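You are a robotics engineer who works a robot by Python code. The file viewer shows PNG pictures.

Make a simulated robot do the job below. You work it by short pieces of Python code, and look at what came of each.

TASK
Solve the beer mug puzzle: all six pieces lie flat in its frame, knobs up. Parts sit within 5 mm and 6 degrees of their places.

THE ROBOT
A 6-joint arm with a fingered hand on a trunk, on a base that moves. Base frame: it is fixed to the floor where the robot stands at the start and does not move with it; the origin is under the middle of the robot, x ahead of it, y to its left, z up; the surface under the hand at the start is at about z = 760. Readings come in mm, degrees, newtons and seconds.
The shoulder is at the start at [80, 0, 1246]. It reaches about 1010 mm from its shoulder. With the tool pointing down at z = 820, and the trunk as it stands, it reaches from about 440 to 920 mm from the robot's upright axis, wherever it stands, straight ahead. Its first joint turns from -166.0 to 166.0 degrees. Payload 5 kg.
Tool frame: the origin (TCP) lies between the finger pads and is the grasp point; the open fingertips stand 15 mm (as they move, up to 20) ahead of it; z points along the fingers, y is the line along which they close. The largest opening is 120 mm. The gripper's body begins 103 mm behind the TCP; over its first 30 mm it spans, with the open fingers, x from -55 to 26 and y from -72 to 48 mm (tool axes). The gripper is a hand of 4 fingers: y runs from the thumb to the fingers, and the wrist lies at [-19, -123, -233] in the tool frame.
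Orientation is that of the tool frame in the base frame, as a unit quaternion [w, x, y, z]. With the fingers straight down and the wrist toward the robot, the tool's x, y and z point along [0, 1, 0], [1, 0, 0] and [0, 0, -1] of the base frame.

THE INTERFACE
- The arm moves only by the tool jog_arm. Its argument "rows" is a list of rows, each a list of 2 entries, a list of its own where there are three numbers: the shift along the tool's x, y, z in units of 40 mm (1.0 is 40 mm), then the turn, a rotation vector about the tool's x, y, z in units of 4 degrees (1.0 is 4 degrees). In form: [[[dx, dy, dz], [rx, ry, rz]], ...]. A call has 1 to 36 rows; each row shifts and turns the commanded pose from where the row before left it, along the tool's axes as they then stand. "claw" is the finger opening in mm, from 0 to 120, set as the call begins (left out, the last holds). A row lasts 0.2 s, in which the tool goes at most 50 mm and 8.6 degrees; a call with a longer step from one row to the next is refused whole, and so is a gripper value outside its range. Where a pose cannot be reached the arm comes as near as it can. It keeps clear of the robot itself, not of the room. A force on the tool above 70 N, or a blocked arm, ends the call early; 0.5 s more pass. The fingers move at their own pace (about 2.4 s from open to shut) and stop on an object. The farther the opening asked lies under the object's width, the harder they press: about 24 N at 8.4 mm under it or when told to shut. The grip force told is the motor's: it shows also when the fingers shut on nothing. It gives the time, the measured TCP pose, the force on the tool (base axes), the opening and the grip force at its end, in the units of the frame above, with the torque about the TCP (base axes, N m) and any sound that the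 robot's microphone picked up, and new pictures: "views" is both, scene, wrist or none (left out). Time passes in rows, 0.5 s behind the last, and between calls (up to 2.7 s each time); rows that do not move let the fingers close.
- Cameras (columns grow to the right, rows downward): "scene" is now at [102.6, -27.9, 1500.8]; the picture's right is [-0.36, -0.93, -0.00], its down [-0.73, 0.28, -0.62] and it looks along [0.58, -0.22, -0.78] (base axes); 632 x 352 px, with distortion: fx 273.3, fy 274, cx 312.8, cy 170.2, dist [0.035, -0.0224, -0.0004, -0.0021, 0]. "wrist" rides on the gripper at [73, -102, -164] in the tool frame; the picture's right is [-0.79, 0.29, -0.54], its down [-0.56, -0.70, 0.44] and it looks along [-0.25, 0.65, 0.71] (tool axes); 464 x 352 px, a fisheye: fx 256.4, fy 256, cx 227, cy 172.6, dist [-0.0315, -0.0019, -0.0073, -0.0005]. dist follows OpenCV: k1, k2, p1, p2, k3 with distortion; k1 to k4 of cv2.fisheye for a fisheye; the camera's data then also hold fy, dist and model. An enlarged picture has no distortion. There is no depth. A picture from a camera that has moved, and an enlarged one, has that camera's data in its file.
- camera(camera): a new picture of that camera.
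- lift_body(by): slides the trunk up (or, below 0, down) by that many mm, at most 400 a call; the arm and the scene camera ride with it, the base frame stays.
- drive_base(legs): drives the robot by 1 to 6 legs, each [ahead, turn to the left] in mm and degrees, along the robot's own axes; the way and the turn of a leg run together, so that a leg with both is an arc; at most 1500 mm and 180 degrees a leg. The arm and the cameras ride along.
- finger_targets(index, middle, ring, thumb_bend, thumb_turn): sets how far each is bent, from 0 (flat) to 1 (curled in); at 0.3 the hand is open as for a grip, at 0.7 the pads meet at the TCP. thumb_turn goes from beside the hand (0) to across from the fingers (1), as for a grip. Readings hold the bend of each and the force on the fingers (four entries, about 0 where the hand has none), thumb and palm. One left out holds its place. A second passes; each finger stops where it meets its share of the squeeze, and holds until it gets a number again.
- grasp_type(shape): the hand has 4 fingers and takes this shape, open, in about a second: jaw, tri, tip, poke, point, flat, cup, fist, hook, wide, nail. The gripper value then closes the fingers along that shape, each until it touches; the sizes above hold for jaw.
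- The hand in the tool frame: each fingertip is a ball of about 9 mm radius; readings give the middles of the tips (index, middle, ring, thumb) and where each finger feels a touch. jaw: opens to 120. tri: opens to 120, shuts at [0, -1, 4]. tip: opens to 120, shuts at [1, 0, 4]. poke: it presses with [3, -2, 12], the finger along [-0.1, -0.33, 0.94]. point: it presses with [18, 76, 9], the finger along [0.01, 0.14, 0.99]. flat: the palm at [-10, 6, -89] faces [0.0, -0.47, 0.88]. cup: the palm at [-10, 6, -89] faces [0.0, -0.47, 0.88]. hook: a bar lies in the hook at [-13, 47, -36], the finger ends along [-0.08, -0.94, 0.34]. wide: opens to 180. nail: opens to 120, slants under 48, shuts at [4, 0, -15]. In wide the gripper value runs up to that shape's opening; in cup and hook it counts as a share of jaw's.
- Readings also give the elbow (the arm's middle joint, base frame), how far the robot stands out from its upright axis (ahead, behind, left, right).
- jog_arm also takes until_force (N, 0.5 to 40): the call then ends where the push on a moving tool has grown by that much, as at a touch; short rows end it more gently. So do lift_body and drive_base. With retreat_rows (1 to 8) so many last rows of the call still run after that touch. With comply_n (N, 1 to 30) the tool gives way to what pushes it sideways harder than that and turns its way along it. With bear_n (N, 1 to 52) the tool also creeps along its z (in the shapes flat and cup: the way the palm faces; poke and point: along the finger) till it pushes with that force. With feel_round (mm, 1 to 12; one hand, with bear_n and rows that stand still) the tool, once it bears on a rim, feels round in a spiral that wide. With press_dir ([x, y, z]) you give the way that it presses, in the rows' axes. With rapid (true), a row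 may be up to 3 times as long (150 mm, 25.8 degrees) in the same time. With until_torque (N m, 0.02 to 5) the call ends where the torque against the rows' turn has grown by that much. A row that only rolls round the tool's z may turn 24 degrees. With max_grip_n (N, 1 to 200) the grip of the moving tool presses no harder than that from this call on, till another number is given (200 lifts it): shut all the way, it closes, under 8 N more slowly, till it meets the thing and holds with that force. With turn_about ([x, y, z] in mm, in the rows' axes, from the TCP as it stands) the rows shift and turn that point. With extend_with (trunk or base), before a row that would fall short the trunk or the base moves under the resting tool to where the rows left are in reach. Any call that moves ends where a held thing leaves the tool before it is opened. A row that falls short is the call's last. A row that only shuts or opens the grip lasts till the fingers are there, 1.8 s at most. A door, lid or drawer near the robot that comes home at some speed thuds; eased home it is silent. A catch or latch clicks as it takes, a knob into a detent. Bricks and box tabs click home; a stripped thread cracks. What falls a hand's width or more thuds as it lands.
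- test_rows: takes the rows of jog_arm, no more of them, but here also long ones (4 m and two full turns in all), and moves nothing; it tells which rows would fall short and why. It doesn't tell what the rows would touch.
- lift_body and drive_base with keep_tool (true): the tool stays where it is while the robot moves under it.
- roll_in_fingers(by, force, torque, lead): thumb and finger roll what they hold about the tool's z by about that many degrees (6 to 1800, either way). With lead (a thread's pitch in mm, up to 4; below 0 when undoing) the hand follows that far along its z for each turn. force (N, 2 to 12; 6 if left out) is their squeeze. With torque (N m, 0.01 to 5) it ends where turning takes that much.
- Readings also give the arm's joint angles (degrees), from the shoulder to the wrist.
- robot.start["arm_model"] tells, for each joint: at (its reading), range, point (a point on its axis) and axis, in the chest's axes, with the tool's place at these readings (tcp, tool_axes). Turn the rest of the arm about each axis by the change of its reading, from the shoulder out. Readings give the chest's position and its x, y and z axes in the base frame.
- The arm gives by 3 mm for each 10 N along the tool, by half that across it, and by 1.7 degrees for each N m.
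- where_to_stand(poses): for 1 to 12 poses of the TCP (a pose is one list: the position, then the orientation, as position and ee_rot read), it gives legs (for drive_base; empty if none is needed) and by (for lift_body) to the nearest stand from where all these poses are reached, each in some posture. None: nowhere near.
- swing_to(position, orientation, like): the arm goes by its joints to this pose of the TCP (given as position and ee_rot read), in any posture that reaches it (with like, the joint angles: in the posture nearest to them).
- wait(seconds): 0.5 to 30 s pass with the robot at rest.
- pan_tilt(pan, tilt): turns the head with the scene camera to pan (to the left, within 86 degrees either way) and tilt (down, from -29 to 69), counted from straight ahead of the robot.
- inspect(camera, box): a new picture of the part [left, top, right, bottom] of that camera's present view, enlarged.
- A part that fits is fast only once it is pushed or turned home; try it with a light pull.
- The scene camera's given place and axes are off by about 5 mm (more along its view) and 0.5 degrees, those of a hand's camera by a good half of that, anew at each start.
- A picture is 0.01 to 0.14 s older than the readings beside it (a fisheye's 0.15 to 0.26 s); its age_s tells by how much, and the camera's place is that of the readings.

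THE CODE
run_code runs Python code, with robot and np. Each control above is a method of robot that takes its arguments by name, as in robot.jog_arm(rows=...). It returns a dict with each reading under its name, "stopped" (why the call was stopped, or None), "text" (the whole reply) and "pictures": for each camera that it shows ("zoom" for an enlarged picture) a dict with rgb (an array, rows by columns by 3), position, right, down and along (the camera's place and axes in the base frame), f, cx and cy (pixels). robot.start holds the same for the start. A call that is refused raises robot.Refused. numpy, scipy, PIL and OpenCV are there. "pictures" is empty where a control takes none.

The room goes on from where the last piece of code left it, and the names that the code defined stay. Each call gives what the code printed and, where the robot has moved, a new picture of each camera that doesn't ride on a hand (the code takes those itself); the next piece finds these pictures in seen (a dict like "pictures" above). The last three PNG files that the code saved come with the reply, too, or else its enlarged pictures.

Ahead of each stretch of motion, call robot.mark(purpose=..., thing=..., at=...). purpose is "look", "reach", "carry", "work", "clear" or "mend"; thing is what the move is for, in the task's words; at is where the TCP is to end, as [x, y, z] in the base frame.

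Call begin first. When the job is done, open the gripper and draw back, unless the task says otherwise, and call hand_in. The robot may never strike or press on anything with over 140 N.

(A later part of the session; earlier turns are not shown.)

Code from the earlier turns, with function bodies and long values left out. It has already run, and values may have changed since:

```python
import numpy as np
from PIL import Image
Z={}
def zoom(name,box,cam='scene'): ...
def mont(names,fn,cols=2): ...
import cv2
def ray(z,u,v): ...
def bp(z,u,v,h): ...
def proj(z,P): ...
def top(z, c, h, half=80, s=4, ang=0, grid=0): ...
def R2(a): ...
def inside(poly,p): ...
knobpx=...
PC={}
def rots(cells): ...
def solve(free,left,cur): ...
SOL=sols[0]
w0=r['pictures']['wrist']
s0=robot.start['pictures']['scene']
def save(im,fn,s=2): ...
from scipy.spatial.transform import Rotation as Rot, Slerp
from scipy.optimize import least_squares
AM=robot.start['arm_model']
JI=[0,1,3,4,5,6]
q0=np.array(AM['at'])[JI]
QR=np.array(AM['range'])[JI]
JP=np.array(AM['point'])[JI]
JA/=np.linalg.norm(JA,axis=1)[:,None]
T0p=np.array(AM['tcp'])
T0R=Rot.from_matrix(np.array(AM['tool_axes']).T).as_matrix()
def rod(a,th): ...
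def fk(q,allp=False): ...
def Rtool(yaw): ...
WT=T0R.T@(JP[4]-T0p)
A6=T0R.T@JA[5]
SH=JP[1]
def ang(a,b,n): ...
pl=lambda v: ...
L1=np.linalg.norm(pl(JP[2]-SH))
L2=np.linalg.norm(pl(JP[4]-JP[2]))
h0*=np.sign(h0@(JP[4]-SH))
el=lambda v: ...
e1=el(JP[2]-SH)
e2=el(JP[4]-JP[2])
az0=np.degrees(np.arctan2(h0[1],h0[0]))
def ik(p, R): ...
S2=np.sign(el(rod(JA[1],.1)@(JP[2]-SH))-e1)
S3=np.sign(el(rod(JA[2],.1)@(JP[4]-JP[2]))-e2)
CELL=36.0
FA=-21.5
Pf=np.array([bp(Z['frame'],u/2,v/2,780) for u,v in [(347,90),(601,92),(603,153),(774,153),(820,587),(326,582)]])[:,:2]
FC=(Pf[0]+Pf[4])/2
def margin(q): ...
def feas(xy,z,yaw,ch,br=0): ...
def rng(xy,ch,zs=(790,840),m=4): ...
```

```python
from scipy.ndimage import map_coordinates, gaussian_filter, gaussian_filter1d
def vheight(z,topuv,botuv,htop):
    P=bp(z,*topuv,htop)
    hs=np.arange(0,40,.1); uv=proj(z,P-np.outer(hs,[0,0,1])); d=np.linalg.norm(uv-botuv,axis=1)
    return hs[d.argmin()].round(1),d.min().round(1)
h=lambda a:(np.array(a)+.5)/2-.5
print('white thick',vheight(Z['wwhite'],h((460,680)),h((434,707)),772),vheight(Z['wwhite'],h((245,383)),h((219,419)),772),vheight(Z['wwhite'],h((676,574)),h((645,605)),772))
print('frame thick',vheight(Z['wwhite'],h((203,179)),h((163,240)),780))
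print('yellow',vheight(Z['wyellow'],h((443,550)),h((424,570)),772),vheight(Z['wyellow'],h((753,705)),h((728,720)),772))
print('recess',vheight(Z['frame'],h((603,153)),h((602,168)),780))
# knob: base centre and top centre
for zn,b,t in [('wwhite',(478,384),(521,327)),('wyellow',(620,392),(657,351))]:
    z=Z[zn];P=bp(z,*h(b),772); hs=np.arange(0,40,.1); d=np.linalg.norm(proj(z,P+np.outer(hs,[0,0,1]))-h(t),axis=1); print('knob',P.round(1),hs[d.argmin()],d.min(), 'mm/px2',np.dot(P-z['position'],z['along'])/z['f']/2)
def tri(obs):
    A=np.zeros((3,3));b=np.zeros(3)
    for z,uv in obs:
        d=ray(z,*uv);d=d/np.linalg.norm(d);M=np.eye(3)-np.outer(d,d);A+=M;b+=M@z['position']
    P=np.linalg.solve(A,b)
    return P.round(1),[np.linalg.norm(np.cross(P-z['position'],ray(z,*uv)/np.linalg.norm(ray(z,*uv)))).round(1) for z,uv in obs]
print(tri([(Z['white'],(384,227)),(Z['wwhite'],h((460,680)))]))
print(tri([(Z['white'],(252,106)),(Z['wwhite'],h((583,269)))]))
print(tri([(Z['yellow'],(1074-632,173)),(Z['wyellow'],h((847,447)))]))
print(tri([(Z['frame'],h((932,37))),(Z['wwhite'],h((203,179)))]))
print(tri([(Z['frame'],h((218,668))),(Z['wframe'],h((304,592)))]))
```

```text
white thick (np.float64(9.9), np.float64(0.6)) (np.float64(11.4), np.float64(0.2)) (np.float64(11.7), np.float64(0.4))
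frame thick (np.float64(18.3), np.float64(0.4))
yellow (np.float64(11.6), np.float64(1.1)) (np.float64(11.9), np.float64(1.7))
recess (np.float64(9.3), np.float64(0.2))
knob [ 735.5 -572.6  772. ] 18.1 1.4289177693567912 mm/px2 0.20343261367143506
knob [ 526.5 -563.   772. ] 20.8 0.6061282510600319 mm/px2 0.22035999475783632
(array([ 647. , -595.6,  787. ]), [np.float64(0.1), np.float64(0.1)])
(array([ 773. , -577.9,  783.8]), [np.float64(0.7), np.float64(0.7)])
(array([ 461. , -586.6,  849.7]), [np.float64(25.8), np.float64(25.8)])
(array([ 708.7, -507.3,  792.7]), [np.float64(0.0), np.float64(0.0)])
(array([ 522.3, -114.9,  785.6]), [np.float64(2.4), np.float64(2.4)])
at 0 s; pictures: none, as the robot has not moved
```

```python
def ccw(G):
    G=np.array(G,float); A=np.sum(G[:,0]*np.roll(G[:,1],-1)-G[:,1]*np.roll(G[:,0],-1))
    return G if A>0 else G[::-1]
def offs(G):
    # inward unit offsets at the corners of a ccw rectilinear polygon
    e=np.roll(G,-1,0)-G; e/=np.linalg.norm(e,axis=1)[:,None]; nn=np.stack([-e[:,1],e[:,0]],1)
    return nn+np.roll(nn,1,0)
for n,pc in PC.items():
    pc['G']=ccw(pc['poly'])-pc['kc']; pc['O']=offs(pc['G'])
FG=ccw([(0,0),(6,0),(6,2),(7,2),(7,5),(0,5)])-[3.5,2.5]; FO=offs(FG)
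# parameters
PAR=dict(zt=760.,th=12.,fth=19.,cell=36.,gap=.7,rid=5.,cav=1.5)
SIG=dict(zt=15.,th=.3,fth=.6,cell=1.,gap=.5,rid=3.,cav=2.)
for c,st,sr in(('scene',5,.5),('wrist',3,.3)):
    for i in range(3):
        PAR[f'{c}t{i}']=0.;SIG[f'{c}t{i}']=st*(1.0 if i==2 else .7);PAR[f'{c}r{i}']=0.;SIG[f'{c}r{i}']=sr*.8
def addobj(o,x,y,a):
    for k,v,s in zip('xya',(x,y,a),(50,50,20)): PAR[o+k]=float(v);SIG[o+k]=s
for n,pc in PC.items(): addobj(n,*pc['pick'],pc['a'])
addobj('frame',*FC,FA)
PRI=dict(PAR)
def cor(z,P=None):
    P=P or PAR; c=z['cam']
    Rm=np.stack([z['right'],z['down'],z['along']],1)
    U,_,Vt=np.linalg.svd(Rm);Rm=U@Vt
    t=z['position']+Rm@[P[f'{c}t{i}'] for i in range(3)]
    rv=np.radians([P[f'{c}r{i}'] for i in range(3)])
    s=z.get('st')
    if s is not None and f'{s}dt0' in P:
        t=t+[P[f'{s}dt{i}'] for i in range(3)]; rv=rv+Rm.T@np.radians([P[f'{s}dr{i}'] for i in range(3)])
    a=np.linalg.norm(rv)
    if a>0: Rm=Rm@rod(rv/a,a)
    o=dict(z);o.update(position=t,right=Rm[:,0],down=Rm[:,1],along=Rm[:,2]);return o
def poly3(o,P=None):
    P=P or PAR
    if o=='frame': Q=FG*P['cell']-FO*P['rid']; hh=P['zt']+P['fth']
    else: Q=PC[o]['G']*P['cell']+PC[o]['O']*P['gap']; hh=P['zt']+P['th']
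    Q=Q@R2(P[o+'a']).T+[P[o+'x'],P[o+'y']]
    return np.c_[Q,np.full(len(Q),hh)]
def find_edges(z,V,mode,w=6,step=8,trim=.1,mask=None):
    # V: polygon corners in pixels. returns list of (edge index, u, v, strength)
    im=z['rgb'].astype(float); H,W=im.shape[:2]; out=[]
    s=np.arange(-w-3,w+3.01,.25)
    for i in range(len(V)):
        a,b=V[i],V[(i+1)%len(V)]; L=np.linalg.norm(b-a)
        if not np.isfinite(L) or L<8 or L>5000: continue
        t=(b-a)/L; nn=np.array([-t[1],t[0]]); m=max(trim*min(L,150),4)
        for d in np.linspace(m,L-m,max(2,int((L-2*m)/step)+1)):
            c=a+t*d
            if not(w+5<c[0]<W-w-5 and w+5<c[1]<H-w-5): continue
            if mask is not None and not mask(c): continue
            G=c+s[:,None,None]*nn+np.linspace(-2.5,2.5,6)[None,:,None]*t
            pr=np.stack([map_coordinates(im[...,k],[G[...,1],G[...,0]],order=1,mode='nearest').mean(1) for k in range(3)],-1)
            if mode=='ridge':
                y=gaussian_filter1d(pr.min(1),3); ok=np.abs(s)<=w; k=np.argmax(np.where(ok,y,-1)); pk=y[k]
                lo=max(y[:k+1].min(),y[k:].min())
                if pk-lo<40: continue
                th=(pk+lo)/2; l=k;r_=k
                while l>0 and y[l]>th:l-=1
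                while r_<len(s)-1 and y[r_]>th:r_+=1
                sl=np.interp(th,[y[l],y[l+1]],[s[l],s[l+1]]);sr=np.interp(th,[y[r_],y[r_-1]],[s[r_],s[r_-1]])
                out.append((i,*(c+nn*(sl+sr)/2),sr-sl))
            else:
                g=np.linalg.norm(gaussian_filter1d(pr,3.5,axis=0,order=1),axis=1)*4
                gw=np.where(np.abs(s)<=w,g*np.exp(-.5*(s/(1.2*w))**2),0); k=np.argmax(gw)
                while 0<k<len(s)-1 and max(g[k-1],g[k+1])>g[k]: k+=1 if g[k+1]>g[k-1] else -1
                if g[k]<4 or abs(s[k])>w: continue
                dd=.5*(g[k-1]-g[k+1])/(g[k-1]-2*g[k]+g[k+1]-1e-9)
                out.append((i,*(c+nn*(s[k]+.25*dd)),g[k]))
    return np.array(out).reshape(-1,4)
def eres(V,E):
    i=E[:,0].astype(int); a=V[i];b=V[(i+1)%len(V)]; t=b-a; t/=np.linalg.norm(t,axis=1)[:,None]
    d=E[:,1:3]-a; return d[:,1]*t[:,0]-d[:,0]*t[:,1]
def overlay(z,polys=(),pts=(),s=2):
    im=cv2.resize(z['rgb'],None,fx=s,fy=s,interpolation=cv2.INTER_CUBIC)
    for V in polys: cv2.polylines(im,[np.round(((np.clip(V,-3000,3000)+.5)*s-.5)*8).astype(np.int32)],True,(255,0,255),1,cv2.LINE_AA,3)
    for E in pts:
        for e in E: cv2.circle(im,tuple(int(x) for x in np.round(((e[1:3]+.5)*s-.5)*8)),12,(0,255,255),-1,cv2.LINE_AA,3)
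    return im
def local_fit(z,o,ws=(10,5,3),d0=(0,0,0),mask=None):
    # free x,y,a of this object in this one view, to find its edges
    zc=cor(z); x=np.array(d0,float)
    def V(x):
        P=dict(PAR);P[o+'x']+=x[0];P[o+'y']+=x[1];P[o+'a']+=x[2]
        if len(x)>3: P['zt']+=x[3]
        return proj(zc,poly3(o,P))
    x=np.r_[x,0]
    for w in ws:
        E=find_edges(z,V(x),'ridge' if o=='frame' else 'edge',w,mask=mask)
        x=least_squares(lambda x:np.r_[eres(V(x),E),x[3]/10],x,loss='soft_l1',f_scale=.5).x
    r=eres(V(x),E); keep=np.abs(r)<2
    return E[keep],x,V(x),r[keep].std()
for n in Z: Z[n]['cam']='wrist' if n in('wframe','wyellow','wwhite') else 'scene'
OBS=[];ims=[]
for n in list(PC)+['frame']:
    E,x,V,sd=local_fit(Z[n],n,(5,3,3)); print(n,len(E),x.round(1),round(sd,2)); OBS.append((Z[n],n,E)); ims.append(overlay(Z[n],[V],[E],1 if n!='frame' else 2))
save(np.vstack([np.hstack(ims[0:2]),np.hstack(ims[2:4]),np.hstack(ims[4:6])]),'a.png',1);save(ims[6],'b.png',1)
```

```text
red 58 [ 4.   0.5 -0.5 -4. ] 0.74
blue 62 [ 0.8 -0.9  0.1 -2.4] 0.73
orange 78 [-0.3 -0.8  0.2  0.7] 0.3
green 68 [-0.4 -0.9 -0.1  0.2] 0.74
white 48 [-2.9  3.6 -0.1  3. ] 0.26
yellow 88 [ 0.5  0.8  0.  -0.1] 0.16
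frame 103 [-0.8  0.6 -0.1  3.8] 0.07
at 0 s; pictures: a.png, b.png
```

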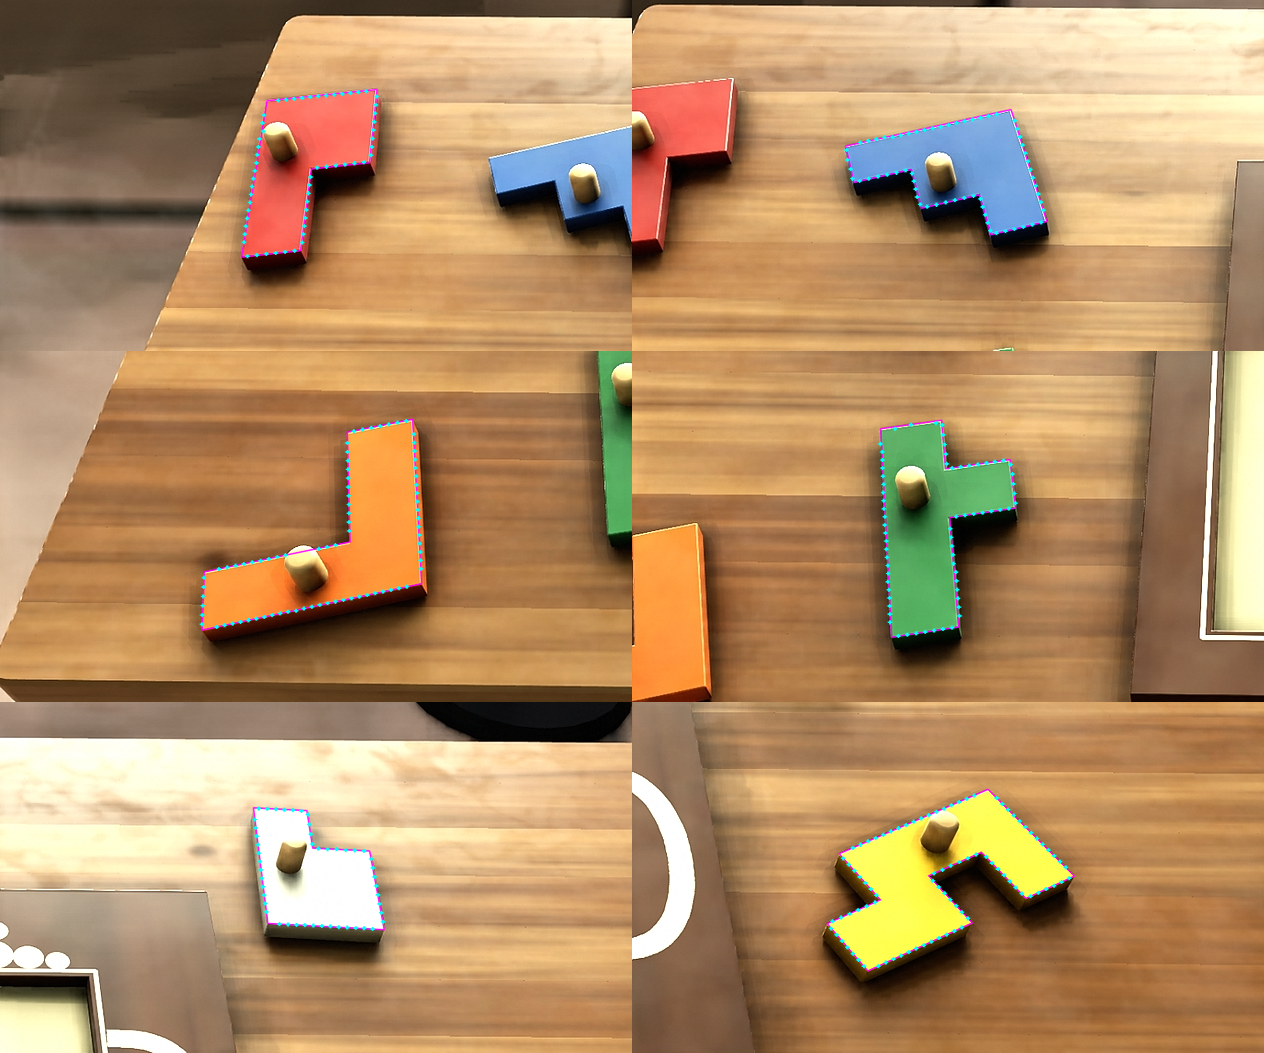

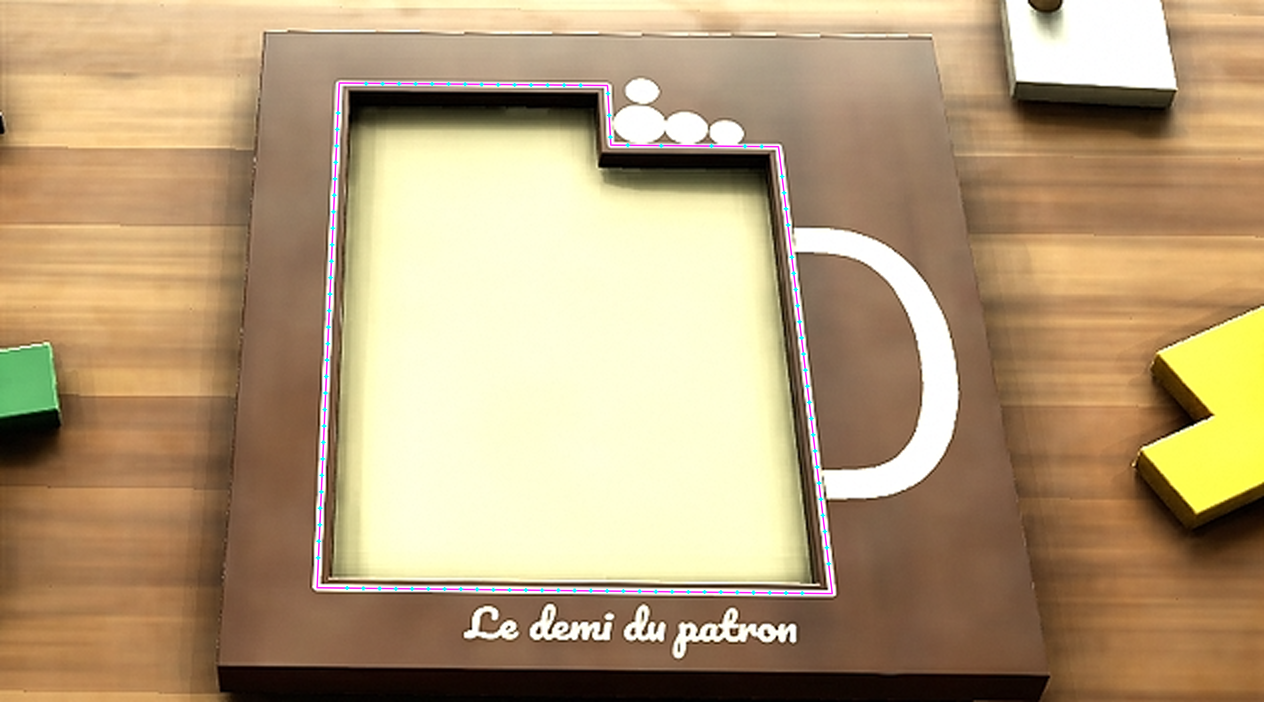

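```python
def densify(Q,step=4):
    out=[];nr=[]
    for i in range(len(Q)):
        a,b=Q[i],Q[(i+1)%len(Q)];L=np.linalg.norm(b-a);m=max(2,int(L/step))
        t=(b-a)/L
        for s in (np.arange(m)+.5)/m: out.append(a+(b-a)*s); nr.append([-t[1],t[0],0])
    return np.array(out),np.array(nr)
def coarse(z,o,rad=16):
    zc=cor(z); Q,N=densify(poly3(o)); im=gaussian_filter(z['rgb'].astype(float),(1,1,0)); H,W=im.shape[:2]
    def smp(P):
        uv=proj(zc,P); return np.stack([map_coordinates(im[...,k],[uv[...,1],uv[...,0]],order=1,mode='nearest') for k in range(3)],-1)
    g=np.arange(-rad,rad+.1,1.); D=np.array([(a,b,0) for a in g for b in g])
    A=Q[None]+D[:,None]
    if o=='frame': sc=(smp(A).min(-1)-np.maximum(smp(A+2.5*N).min(-1),smp(A-2.5*N).min(-1))).clip(0,60).mean(1)
    else:
        i_=smp(A+1.5*N); ref=np.median(i_,axis=1,keepdims=True)
        sc=(np.linalg.norm(smp(A-1.5*N)-ref,axis=-1).clip(0,70)-np.linalg.norm(i_-ref,axis=-1).clip(0,70)).mean(1)
    k=sc.argmax(); return (D[k,0],D[k,1],0)
def ba(obs,verbose=True,extra=None):
    used=set(o for _,o,_ in obs)
    keys=list(PAR)
    def f(x):
        P=dict(zip(keys,x)); r=[]
        for z,o,E in obs:
            s=.25 if o=='frame' else .8
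            r.append(eres(proj(cor(z,P),poly3(o,P)),E)/s*min(1,np.sqrt(25/len(E))))
        r.append(np.array([(P[k]-PRI[k])/SIG[k] for k in keys]))
        if extra: r.append(extra(P))
        return np.concatenate(r)
    x0=np.array([PAR[k] for k in keys])
    res=least_squares(f,x0,x_scale=np.array([min(SIG[k],3) for k in keys]),diff_step=None)
    sd=np.sqrt(np.diag(np.linalg.inv(res.jac.T@res.jac)))
    PAR.update(zip(keys,map(float,res.x))); SD=dict(zip(keys,sd))
    if verbose:
        print(' '.join(f'{k}={PAR[k]:.2f}({SD[k]:.2f})' for k in keys if 'dt' not in k[-3:] and 'dr' not in k[-3:]))
        print([(z.get('st'),z['cam'][0],o,round(float(np.sqrt((eres(proj(cor(z),poly3(o)),E)**2).mean())),2)) for z,o,E in obs])
    return SD
def box_for(view,Q,pad=1.25,cam='wrist'):
    uv=proj(view,Q); lo=uv.min(0);hi=uv.max(0); c=(lo+hi)/2; hw=(hi-lo)/2*pad
    H,W=view['rgb'].shape[:2]
    b=[max(0,c[0]-hw[0]),max(0,c[1]-hw[1]),min(W,c[0]+hw[0]),min(H,c[1]+hw[1])]
    return [int(round(v)) for v in b]
w0['cam']='wrist'
z=zoom('wframe2',[25,25,150,120],'wrist');z['cam']='wrist'
z=zoom('wgreen',[5,0,70,40],'wrist');z['cam']='wrist'
z=zoom('wblue',[75,0,120,15],'wrist');z['cam']='wrist'
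ims=[]
for zn,o in [('wframe2','frame'),('wyellow','yellow'),('wwhite','white'),('wgreen','green'),('wblue','blue')]:
    d=coarse(Z[zn],o); E,x,V,sd=local_fit(Z[zn],o,(5,3,3),d); print(zn,d,len(E),x.round(1),round(sd,2)); ims.append(overlay(Z[zn],[V],[E],1))
    if o in('frame','yellow','white'): OBS.append((Z[zn],o,E))
save(np.hstack(ims[:3]),'a.png',1);save(np.hstack(ims[3:]),'b.png',1)
SD=ba(OBS)
```

```text
wframe2 (np.float64(7.0), np.float64(10.0), 0) 112 [5.  8.2 0.  2.3] 0.14
wyellow (np.float64(6.0), np.float64(10.0), 0) 117 [ 8.   9.5  0.2 -2.9] 0.52
wwhite (np.float64(4.0), np.float64(10.0), 0) 74 [ 8.2  9.9  0.1 -3.7] 0.48
wgreen (np.float64(5.0), np.float64(7.0), 0) 43 [ 3.8  6.9 -0.   0.1] 0.43
wblue (np.float64(2.0), np.float64(9.0), 0) 107 [ 6.9 12.1  0.3 -3.1] 0.55
zt=764.04(3.89) th=11.52(0.28) fth=20.92(0.39) cell=35.74(0.26) gap=0.76(0.05) rid=5.01(0.15) cav=1.50(2.00) scenet0=-2.23(2.86) scener0=0.17(0.05) scenet1=0.64(2.09) scener1=-0.17(0.13) scenet2=5.86(3.75) scener2=-0.16(0.15) wristt0=0.77(1.88) wristr0=0.05(0.11) wristt1=0.48(1.92) wristr1=0.18(0.09) wristt2=-1.91(2.69) wristr2=-0.10(0.14) redx=986.83(6.00) redy=112.06(4.92) reda=-11.43(0.27) bluex=883.31(5.21) bluey=-58.17(3.82) bluea=-1.89(0.30) orangex=632.64(3.89) orangey=135.90(4.50) orangea=-6.12(0.26) greenx=689.92(4.01) greeny=-40.71(3.56) greena=-9.98(0.24) whitex=731.79(4.26) whitey=-573.62(2.72) whitea=-24.96(0.24) yellowx=524.87(3.08) yellowy=-564.72(2.37) yellowa=5.80(0.22) framex=630.70(3.53) framey=-291.33(2.42) framea=-21.36(0.19)
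[(None, 's', 'red', 0.71), (None, 's', 'blue', 0.69), (None, 's', 'orange', 0.26), (None, 's', 'green', 0.77), (None, 's', 'white', 0.38), (None, 's', 'yellow', 0.16), (None, 's', 'frame', 0.12), (None, 'w', 'frame', 0.09), (None, 'w', 'yellow', 0.48), (None, 'w', 'white', 0.39)]
at 0 s; pictures: a.png, b.png
```

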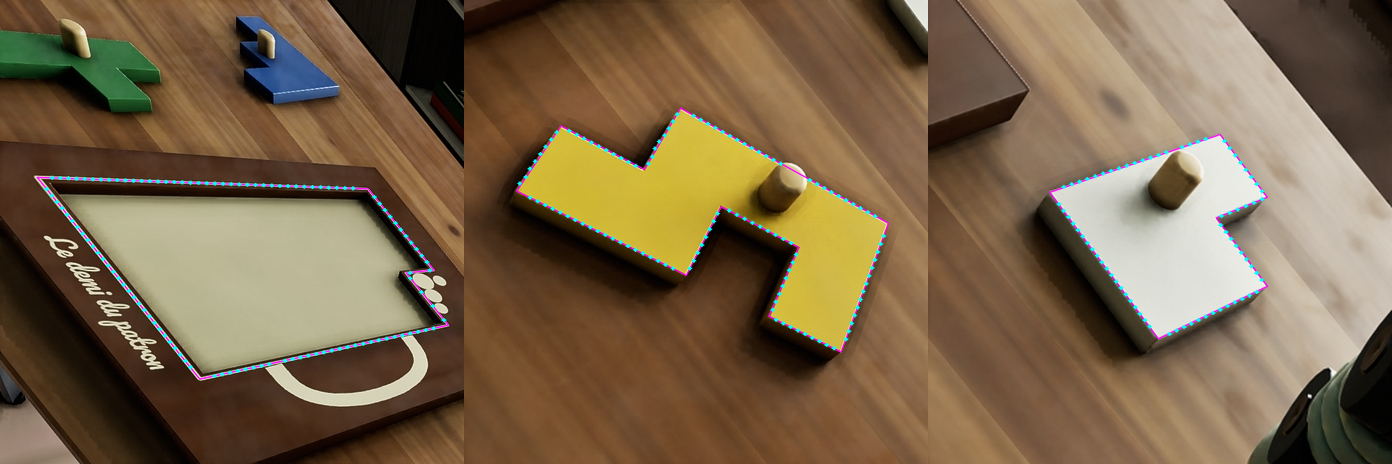

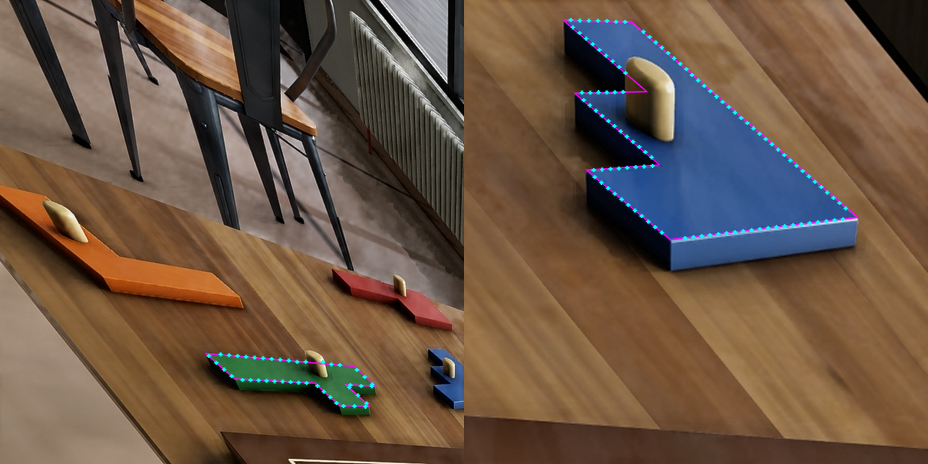

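```python
def upd():
    for n,pc in PC.items():
        pc['pick']=np.array([PAR[n+'x'],PAR[n+'y']])
        pc['place']=np.array([PAR['framex'],PAR['framey']])+R2(PAR['framea'])@((pc['kb']-[3.5,2.5])*PAR['cell'])
        pc['turn']=(PAR['framea']+90*pc['r']-PAR[n+'a']+180)%360-180
upd()
YW=np.arange(-180,180,3.)
def marg_vec(xy,z,ch,hd=0):
    # margin (deg) over all yaws, vectorised: J5 limit and arm stretch
    a=np.radians(YW); y=np.stack([np.cos(a),np.sin(a),0*a],1); x=np.stack([-np.sin(a),np.cos(a),0*a],1); zz=np.array([0,0,-1.])
    W=np.array([xy[0],xy[1],z])+x*WT[0]+y*WT[1]+zz*WT[2]
    S=ch+np.r_[R2(hd)@SH[:2],0]
    d=W-S; r=np.hypot(d[:,0],d[:,1]); D=np.hypot(r,d[:,2]); b=np.arctan2(d[:,2],r)
    ok=D<L1+L2; D=np.minimum(D,L1+L2-1e-6)
    a1=np.arccos((L1**2+D*D-L2**2)/(2*L1*D));a2=np.arccos((L2**2+D*D-L1**2)/(2*L2*D))
    f=np.stack([d[:,0]/r*np.cos(b+a2),d[:,1]/r*np.cos(b+a2),np.sin(b+a2)],1)
    q5=np.degrees(np.arccos((f*(y*A6[1]+zz*A6[2])).sum(1)))
    bend=np.degrees(a1+a2)
    return np.where(ok,np.minimum(115-q5,(bend-15)/2),-30)
def mv(xy,ch,hd): return np.minimum(marg_vec(xy,790,ch,hd),marg_vec(xy,835,ch,hd))
DZ=np.arange(-100,316,25)
res=[]
for bx in range(0,261,20):
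  for by in range(-240,61,20):
    dist=476-(0.929*bx-0.37*by)
    if dist<290: continue
    hd=-21
    M={}
    for n,pc in PC.items():
        k=int(round(pc['turn']/3))
        M[n]=np.array([np.minimum(mv(pc['pick'],np.array([bx,by,1245.+dz]),hd),np.roll(mv(pc['place'],np.array([bx,by,1245.+dz]),hd),-k)).max() for dz in DZ])
    A=np.array(list(M.values()))
    res.append((round(A.max(1).min(),1),round(A.min(0).max(),1),bx,by,round(dist),{n:(int(DZ[m.argmax()]),round(m.max(),1)) for n,m in M.items()}))
for lim in (420,390,360,330,290):
    print(lim)
    for r in sorted([r for r in res if r[4]>=lim],key=lambda r:-r[0])[:3]: print('  ',str(r).replace('np.float64',''))
```

```text
420
   ((-3.4), (-15.5), 60, 0, 420, {'red': (-100, (-3.4)), 'blue': (150, (0.3)), 'orange': (125, (34.5)), 'green': (125, (17.4)), 'white': (0, (-1.9)), 'yellow': (75, (11.7))})
   ((-3.9), (-13.2), 60, 20, 428, {'red': (-100, (-0.9)), 'blue': (125, (-0.4)), 'orange': (125, (35.2)), 'green': (125, (17.2)), 'white': (-25, (-3.9)), 'yellow': (125, (10.4))})
   ((-4.7), (-12.8), 60, 40, 435, {'red': (-100, (0.6)), 'blue': (125, (0.1)), 'orange': (125, (35.5)), 'green': (125, (16.1)), 'white': (-75, (-4.7)), 'yellow': (125, (9.3))})
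390
   ((-0.1), (-9.9), 80, -20, 394, {'red': (-100, (5.1)), 'blue': (175, (1.0)), 'orange': (125, (35.6)), 'green': (150, (18.3)), 'white': (75, (-0.1)), 'yellow': (100, (13.7))})
   ((-0.2), (-5.0), 100, 20, 390, {'red': (-100, (12.3)), 'blue': (200, (2.4)), 'orange': (150, (37.1)), 'green': (175, (18.9)), 'white': (50, (-0.2)), 'yellow': (100, (11.8))})
   ((-1.1), (-9.9), 80, 0, 402, {'red': (-100, (6.3)), 'blue': (175, (1.9)), 'orange': (125, (35.8)), 'green': (150, (18.7)), 'white': (50, (-1.1)), 'yellow': (100, (12.7))})
360
   ((2.7), (-9.0), 100, -60, 361, {'red': (-100, (8.4)), 'blue': (225, (2.7)), 'orange': (125, (35.6)), 'green': (175, (19.5)), 'white': (125, (3.4)), 'yellow': (100, (17.0))})
   ((2.0), (-6.7), 100, -20, 376, {'red': (-100, (10.7)), 'blue': (200, (2.6)), 'orange': (150, (36.2)), 'green': (175, (19.8)), 'white': (100, (2.0)), 'yellow': (100, (14.7))})
   ((1.9), (-6.6), 100, -40, 368, {'red': (-100, (9.7)), 'blue': (225, (2.6)), 'orange': (125, (35.7)), 'green': (175, (19.6)), 'white': (125, (1.9)), 'yellow': (100, (16.1))})
330
   ((3.8), (-0.6), 140, -20, 339, {'red': (-50, (16.6)), 'blue': (250, (4.1)), 'orange': (150, (38.9)), 'green': (200, (21.5)), 'white': (150, (3.8)), 'yellow': (100, (16.5))})
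   ((3.7), (-5.2), 120, -60, 342, {'red': (-75, (12.1)), 'blue': (250, (3.7)), 'orange': (150, (36.2)), 'green': (200, (20.5)), 'white': (150, (4.4)), 'yellow': (125, (18.1))})
   ((3.6), (-1.2), 140, -40, 331, {'red': (-50, (15.8)), 'blue': (250, (4.9)), 'orange': (150, (38.2)), 'green': (200, (21.3)), 'white': (150, (3.6)), 'yellow': (100, (17.5))})
290
   ((6.0), (4.0), 180, -40, 294, {'red': (0, (19.9)), 'blue': (275, (6.4)), 'orange': (150, (40.7)), 'green': (250, (22.4)), 'white': (200, (6.0)), 'yellow': (125, (19.2))})
   ((5.9), (1.5), 160, -60, 305, {'red': (-25, (17.2)), 'blue': (275, (5.9)), 'orange': (150, (38.8)), 'green': (225, (22.5)), 'white': (200, (6.3)), 'yellow': (150, (19.3))})
   ((5.2), (-0.2), 160, -80, 298, {'red': (-25, (16.2)), 'blue': (275, (5.2)), 'orange': (150, (38.4)), 'green': (225, (22.5)), 'white': (200, (7.0)), 'yellow': (150, (20.5))})
at 0 s; pictures: none, as the robot has not moved
```

```python
print('legs',bp(s0,227,287,0).round(),bp(w0,118,320,0).round(), 'shoulder cover',[bp(s0,290,296,zz).round() for zz in(1350,1400)])
for bx,by,hd in [(140,0,0),(139,-12,-10),(134,-25,-21),(150,-27,-21)]:
    print('stand',bx,by,hd,'dist',round(476-(0.929*bx-0.37*by)))
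    DZ=[-50,0,50,100,125,150,175,200,225,250,300]
    print('        ',DZ)
    for n,pc in PC.items():
        k=int(round(pc['turn']/3))
        a=[mv(pc['pick'],np.array([bx,by,1245.+dz]),hd) for dz in DZ]; b=[np.roll(mv(pc['place'],np.array([bx,by,1245.+dz]),hd),-k) for dz in DZ]
        M=np.array([[np.minimum(x,y).max() for y in b] for x in a]); i,j=np.unravel_index(M.argmax(),M.shape)
        print(f'{n:8s}',np.diag(M).round().astype(int),'best',DZ[i],DZ[j],M.max().round())
```

```text
legs [647. 242.   0.] [ 276. -736.    0.] shoulder cover [array([ 141.,  -30., 1350.]), array([ 128.,  -29., 1400.])]
stand 140 0 0 dist 346
         [-50, 0, 50, 100, 125, 150, 175, 200, 225, 250, 300]
red      [ 19  16  13   7   4  -4 -30 -30 -30 -30 -30] best -50 0 19.0
blue     [ -3  -1   0   1   1   2   3   4   5   4 -30] best 0 250 17.0
orange   [ 5 14 23 31 36 40 39 38 35 33 28] best 150 175 40.0
green    [-8 -3  3  9 12 15 18 20 19 16  7] best 225 175 20.0
white    [ -8  -6  -3   1 -30 -30 -30 -30 -30 -30 -30] best -50 125 8.0
yellow   [ 5 11 13 13 13 13 12 12 11 11  2] best 0 250 23.0
stand 139 -12 -10 dist 342
         [-50, 0, 50, 100, 125, 150, 175, 200, 225, 250, 300]
red      [ 18  15  11   6   1 -30 -30 -30 -30 -30 -30] best -50 0 18.0
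blue     [ -4  -2  -1   0   0   1   2   3   5   5 -30] best 0 250 16.0
orange   [ 6 15 23 31 35 39 38 37 35 33 27] best 150 175 40.0
green    [-8 -3  3  9 12 15 18 21 20 17  9] best 200 200 21.0
white    [ -7  -4  -2   0   2  -2 -30 -30 -30 -30 -30] best -50 150 10.0
yellow   [ 2  9 15 15 15 15 14 14 13 12  7] best 50 250 25.0
stand 134 -25 -21 dist 342
         [-50, 0, 50, 100, 125, 150, 175, 200, 225, 250, 300]
red      [ 15  12   8   0 -30 -30 -30 -30 -30 -30 -30] best -50 -50 15.0
blue     [ -6  -4  -3  -1  -1  -1   1   2   3   4 -30] best -50 250 16.0
orange   [ 6 15 23 32 36 38 37 36 34 32 26] best 125 175 39.0
green    [-8 -3  3  9 12 15 18 21 20 17  9] best 200 200 21.0
white    [ -5  -3  -1   1   2   3  -6 -30 -30 -30 -30] best -50 150 11.0
yellow   [ 0  7 13 17 16 16 16 15 15 14 10] best 100 250 24.0
stand 150 -27 -21 dist 327
         [-50, 0, 50, 100, 125, 150, 175, 200, 225, 250, 300]
red      [ 17  15  12   6   1 -30 -30 -30 -30 -30 -30] best -50 0 18.0
blue     [ -4  -1   0   0   1   1   1   2   3   5 -30] best 0 250 16.0
orange   [ 5 14 23 32 36 39 38 37 35 33 27] best 150 175 40.0
green    [-9 -4  2  8 11 14 17 21 22 19 11] best 225 225 22.0
white    [ -4  -2  -1   1   2   3   3 -30 -30 -30 -30] best -50 175 13.0
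yellow   [-1  5 12 17 17 17 16 16 15 14 12] best 100 250 24.0
at 0 s; pictures: none, as the robot has not moved
```

```python
for z in Z.values(): z['st']='s0'
def station(s,st=.4,sr=.05):
    for i in range(3):
        for k,sg in((f'{s}dt{i}',st),(f'{s}dr{i}',sr)): PAR[k]=0.;PRI[k]=0.;SIG[k]=sg
station('s0',1.5,.1)
def show(r,keys=('stopped','time_s','position','ee_rot','wrist_force','wrist_torque','finger_gap','gripper_force','finger forces','fingertips','joint angles','elbow','chest position')):
    global LAST; LAST=r
    print(' | '.join(f'{k}: {r[k]}' for k in keys if k in r))
    for k in r:
        if 'sound' in k or 'hear' in k: print(k,r[k])
robot.mark(purpose='reach',thing='white puzzle piece',at=[531,-606,981])
r=robot.drive_base(legs=[[150,0]]); print(r['text'])
r=robot.grasp_type(shape='tri'); print(r['text']); LAST=r
```

```text
time_s: 2.0
position: [526.5, -604.3, 980.9]
ee_rot: [0.0, 0.707, 0.708, 0.0]
wrist_force: [0.1, -0.6, -0.2]
wrist_torque: [-0.01, 0.01, 0.0]
finger_gap: 119.7
gripper_force: 0.1
shape: jaw
bend: [0.3, 0.3, 0.3, 0.3, 0.97]
finger forces: [0.0, 0.0, 0.1, 0.0, 0.0, 0.0]
fingertips: [[8.2, 68.3, 3.4], [-13.7, 68.6, 4.4], [-36.0, 68.6, -0.2], [-0.5, -69.1, 2.5]]
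joint angles: [74.3, 54.6, 0.0, 72.2, 38.1, -110.3, -55.3]
elbow: [322.0, -338.5, 1041.2]
trunk travel left (down, up): [-525.0, 315.0]
robot x, y, heading: [146.1, -1.5, 0.7]
stands out: [470.0, 296.0, 338.0, 681.0]
chest position: [146.5, 0.0, 1245.5]
chest axes: [[1.0, 0.0015, 0.0007], [-0.0015, 1.0, 0.0002], [-0.0007, -0.0002, 1.0]]
head pan, tilt: [-20.8, 51.7]
time_s: 2.9
position: [526.9, -604.3, 980.7]
ee_rot: [0.0, 0.707, 0.708, 0.0]
wrist_force: [0.0, 0.0, 0.0]
wrist_torque: [0.0, 0.0, -0.03]
finger_gap: 118.5
gripper_force: 0.1
shape: tri
bend: [0.31, 0.3, 0.92, 0.3, 0.97]
finger forces: [0.1, 0.0, 0.1, 0.0, 0.0, 0.0]
fingertips: [[11.1, 67.1, 4.4], [-11.2, 69.3, 4.9], [-33.0, -8.4, -59.5], [0.0, -70.9, 2.1]]
joint angles: [74.3, 54.5, 0.0, 72.2, 38.1, -110.3, -55.3]
elbow: [322.0, -338.5, 1041.2]
trunk travel left (down, up): [-525.0, 315.0]
robot x, y, heading: [146.1, -1.5, 0.7]
stands out: [471.0, 296.0, 338.0, 681.0]
chest position: [148.1, 0.5, 1246.3]
chest axes: [[1.0, 0.0015, 0.0001], [-0.0015, 1.0, 0.0002], [-0.0001, -0.0002, 1.0]]
head pan, tilt: [-20.8, 51.7]
at 3 s; pictures: scene
```

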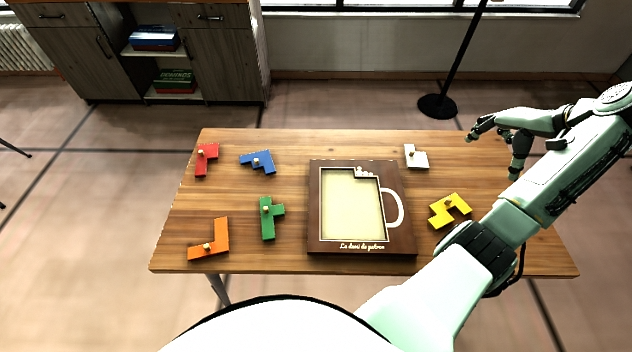

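```python
def view(cam):
    v=robot.camera(camera=cam)['pictures'][cam]; v['cam']=cam; return v
def zoom_on(v,Q,st,pad=1.25):
    cam=v['cam']; uv=proj(cor(v),Q); H,W=v['rgb'].shape[:2]
    lo=uv.min(0);hi=uv.max(0); c=(lo+hi)/2; hw=(hi-lo)/2*pad
    if cam=='scene': hw=np.maximum(hw,[52,29])
    else: hw=np.maximum(hw,15)
    b=[int(round(x)) for x in (max(0,c[0]-hw[0]),max(0,c[1]-hw[1]),min(W,c[0]+hw[0]),min(H,c[1]+hw[1]))]
    if b[2]-b[0]<12 or b[3]-b[1]<12: return None
    z=robot.inspect(camera=cam,box=b)['pictures']['zoom']; z['cam']=cam; z['st']=st; return z
def tile(ims,cols,fn):
    hh=max(i.shape[0] for i in ims); w=max(i.shape[1] for i in ims); rows=(len(ims)+cols-1)//cols
    M=np.zeros((rows*hh,cols*w,3),np.uint8)
    for k,i in enumerate(ims): M[(k//cols)*hh:(k//cols)*hh+i.shape[0],(k%cols)*w:(k%cols)*w+i.shape[1]]=i
    Image.fromarray(M).save(fn)
def measure(v,objs,st,rad=8):
    out=[];ims=[]
    for o in objs:
        z=zoom_on(v,poly3(o),st)
        if z is None: print(o,'out of view'); continue
        d=coarse(z,o,rad); E,x,V,sd=local_fit(z,o,(5,3,3),d)
        print(v['cam'],o,len(E),x.round(1),round(sd,2)); out.append((z,o,E)); ims.append(overlay(z,[V],[E],1))
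    return out,ims
station('s1s',.8,.06);station('s1w',.4,.05)
vs=view('scene');vw=view('wrist'); print(vs['position'],vs['along'],vs['right'],vw['position'])
o1,i1=measure(vs,list(PC)+['frame'],'s1s'); o2,i2=measure(vw,['frame','white','yellow'],'s1w')
tile(i1,2,'a.png');tile(i2,3,'b.png');save(vw['rgb'],'c.png')
```

```text
[ 249.5  -27.7 1500.8] [ 0.5797 -0.219  -0.7849] [-3.537e-01 -9.354e-01 -2.000e-04] [ 426.1 -532.4 1145.1]
scene red 65 [-0.9 -0.4  0.1  2.5] 0.29
scene blue 70 [ 1.9  0.4 -0.  -0.7] 0.71
scene orange 80 [-6.  -4.1  0.2 13.7] 0.77
scene green 86 [ 1.  -0.  -0.2  0.4] 0.6
scene white 55 [-1.   2.8 -0.   3.2] 0.26
scene yellow 99 [ 1.2 -0.4  0.  -0.9] 0.17
scene frame 110 [ 1.1  0.2 -0.  -0. ] 0.11
wrist frame 115 [ 1.  -0.8  0.   0.5] 0.11
wrist white 124 [ 1.3 -1.1  0.   0.6] 0.7
wrist yellow 100 [ 1.1 -1.1  0.   0.9] 0.23
at 3 s; pictures: a.png, b.png, c.png
```

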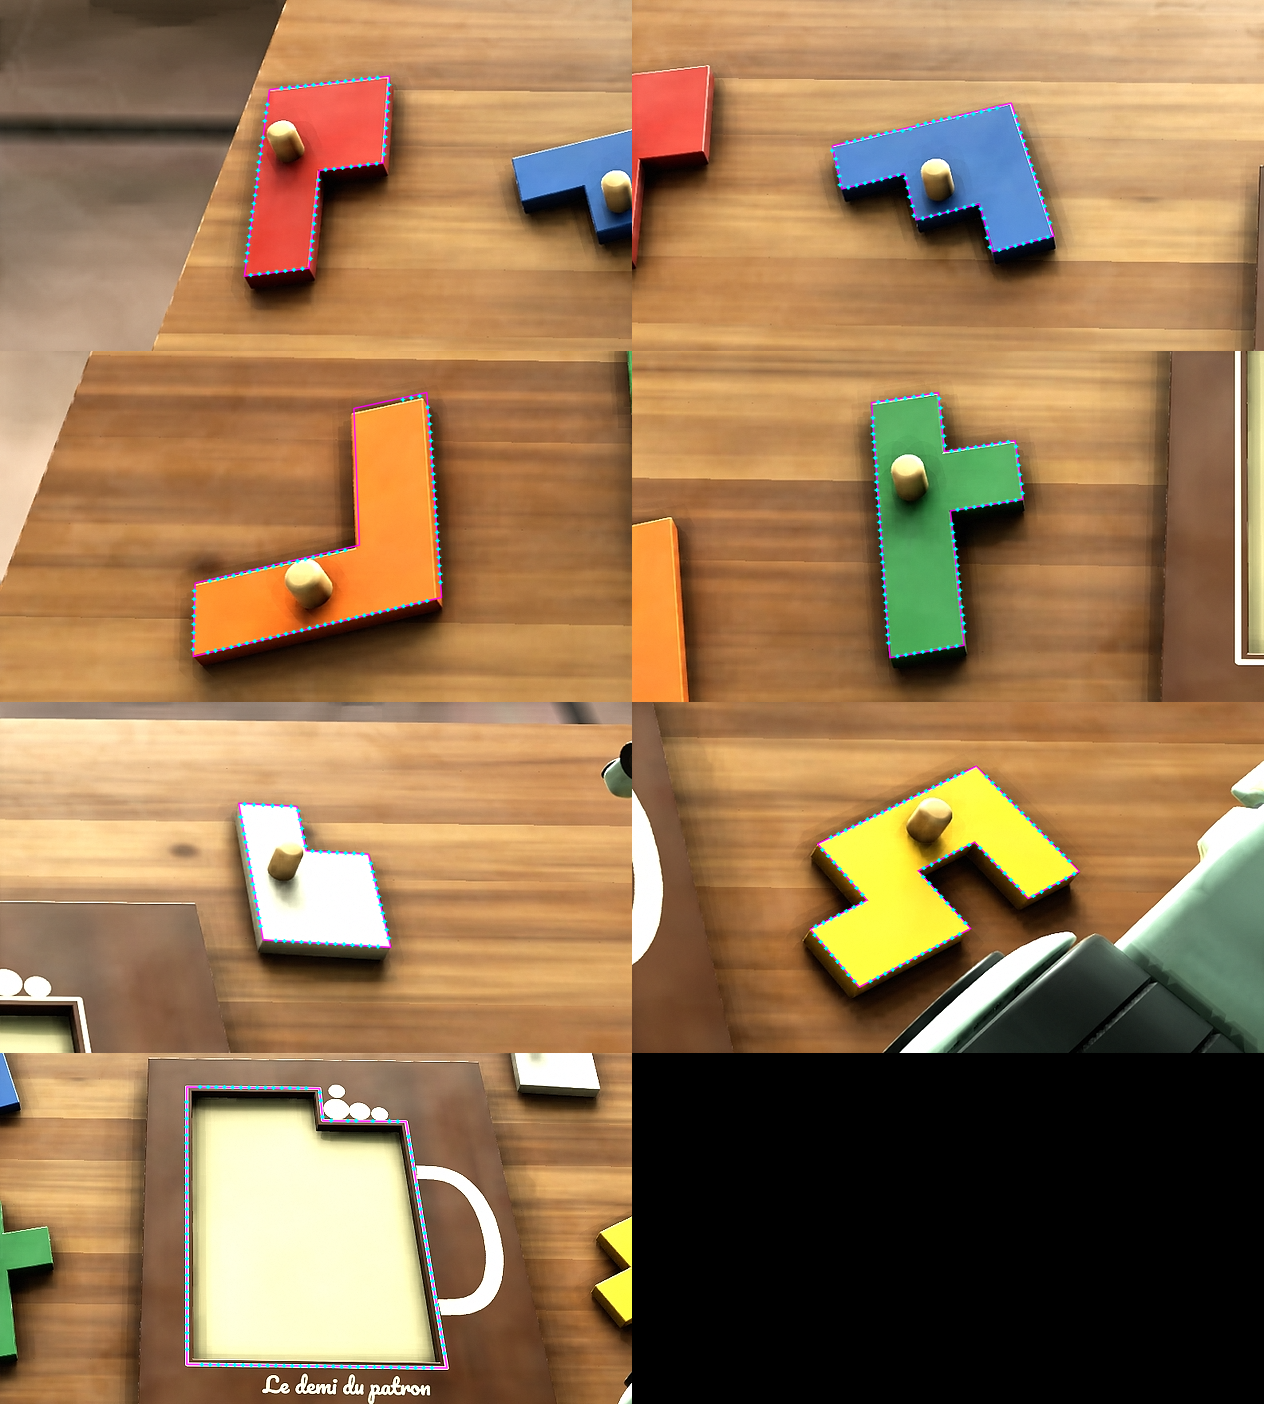

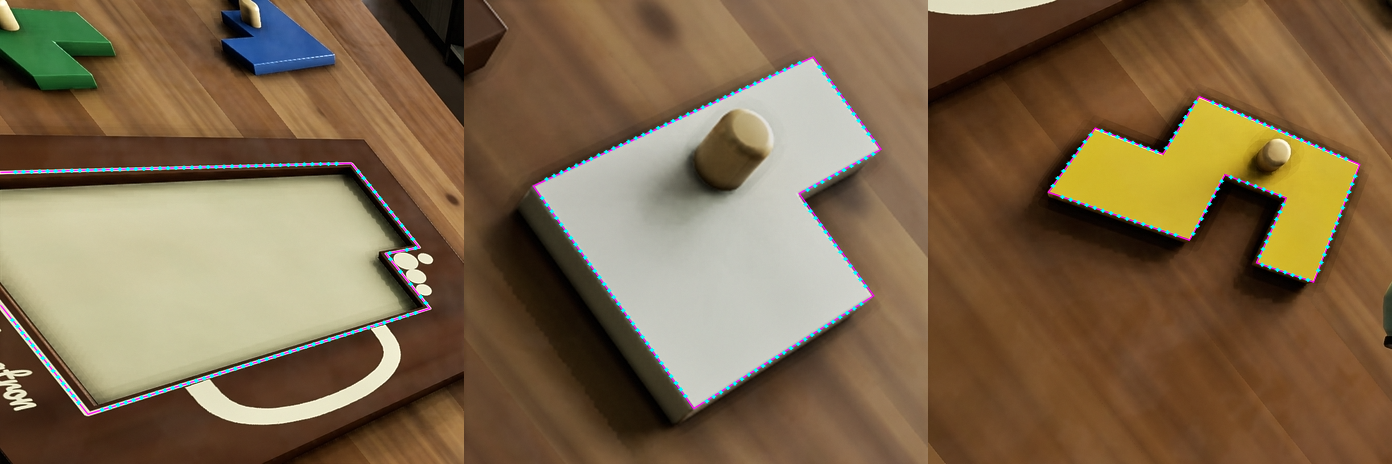

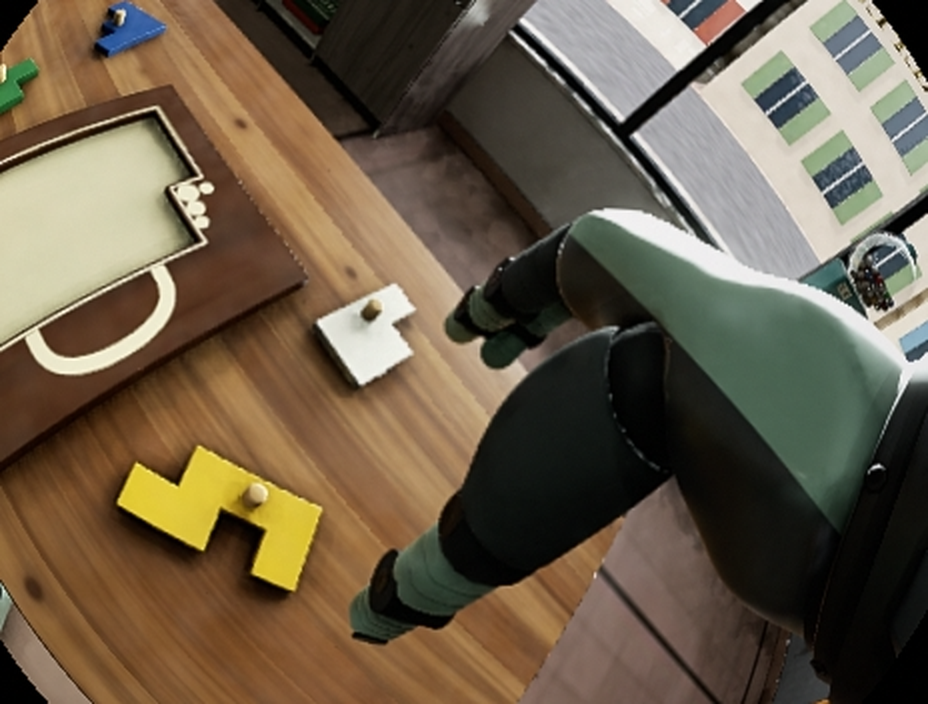

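```python
z=o1[2][0];E,x,V,sd=local_fit(z,'orange',(3,2,2),(1,0,0));print(x,sd);o1[2]=(z,'orange',E)
OBS+=o1+o2
PRI['fth']=20;SIG['fth']=1.5;PRI['cell']=36;SIG['cell']=.3;SIG['zt']=6
SD=ba(OBS);upd()
def cyl(o,r=8,hh=22,P=None):
    P=P or PAR;a=np.linspace(0,2*np.pi,40,endpoint=False)
    return [np.c_[P[o+'x']+r*np.cos(a),P[o+'y']+r*np.sin(a),0*a+P['zt']+P['th']+t] for t in(0,hh)]
ims=[]
for v,st,o in[(vw,'s1w','yellow'),(vw,'s1w','white'),(vw,'s1w','blue')]:
    z=zoom_on(v,np.vstack(cyl(o)),st,1.5); ims.append(cv2.resize(z['rgb'],None,fx=1,fy=1)); ims.append(overlay(z,[proj(cor(z),c) for c in cyl(o)],[],1))
tile(ims[0::2]+ims[1::2],3,'a.png')
```

```text
[ 1.59611848  0.32075388 -0.05385641 -0.87330268] 0.31513310727130794
zt=761.46(2.85) th=11.93(0.29) fth=21.86(0.37) cell=35.96(0.17) gap=0.74(0.03) rid=4.97(0.10) cav=1.50(2.00) scenet0=-3.37(2.42) scener0=0.19(0.05) scenet1=0.87(1.99) scener1=-0.21(0.12) scenet2=4.23(3.20) scener2=-0.13(0.14) wristt0=1.01(1.84) wristr0=0.07(0.11) wristt1=0.83(1.85) wristr1=0.20(0.09) wristt2=-1.20(2.49) wristr2=-0.05(0.13) redx=992.54(3.91) redy=114.33(3.72) reda=-11.38(0.22) bluex=888.04(3.37) bluey=-56.69(3.02) bluea=-1.99(0.24) orangex=635.75(2.96) orangey=138.28(3.30) orangea=-6.13(0.22) greenx=693.41(2.81) greeny=-39.50(2.77) greena=-10.02(0.21) whitex=735.47(2.80) whitey=-575.26(2.33) whitea=-24.98(0.20) yellowx=527.17(2.34) yellowy=-566.25(2.09) yellowa=5.79(0.20) framex=633.43(2.47) framey=-291.27(2.13) framea=-21.36(0.18)
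[('s0', 's', 'red', 0.72), ('s0', 's', 'blue', 0.73), ('s0', 's', 'orange', 0.25), ('s0', 's', 'green', 0.76), ('s0', 's', 'white', 0.33), ('s0', 's', 'yellow', 0.2), ('s0', 's', 'frame', 0.13), ('s0', 'w', 'frame', 0.1), ('s0', 'w', 'yellow', 0.52), ('s0', 'w', 'white', 0.36), ('s1s', 's', 'red', 0.39), ('s1s', 's', 'blue', 0.72), ('s1s', 's', 'orange', 0.34), ('s1s', 's', 'green', 0.64), ('s1s', 's', 'white', 0.33), ('s1s', 's', 'yellow', 0.3), ('s1s', 's', 'frame', 0.13), ('s1w', 'w', 'frame', 0.08), ('s1w', 'w', 'white', 0.66), ('s1w', 'w', 'yellow', 0.24)]
at 3 s; pictures: a.png
```

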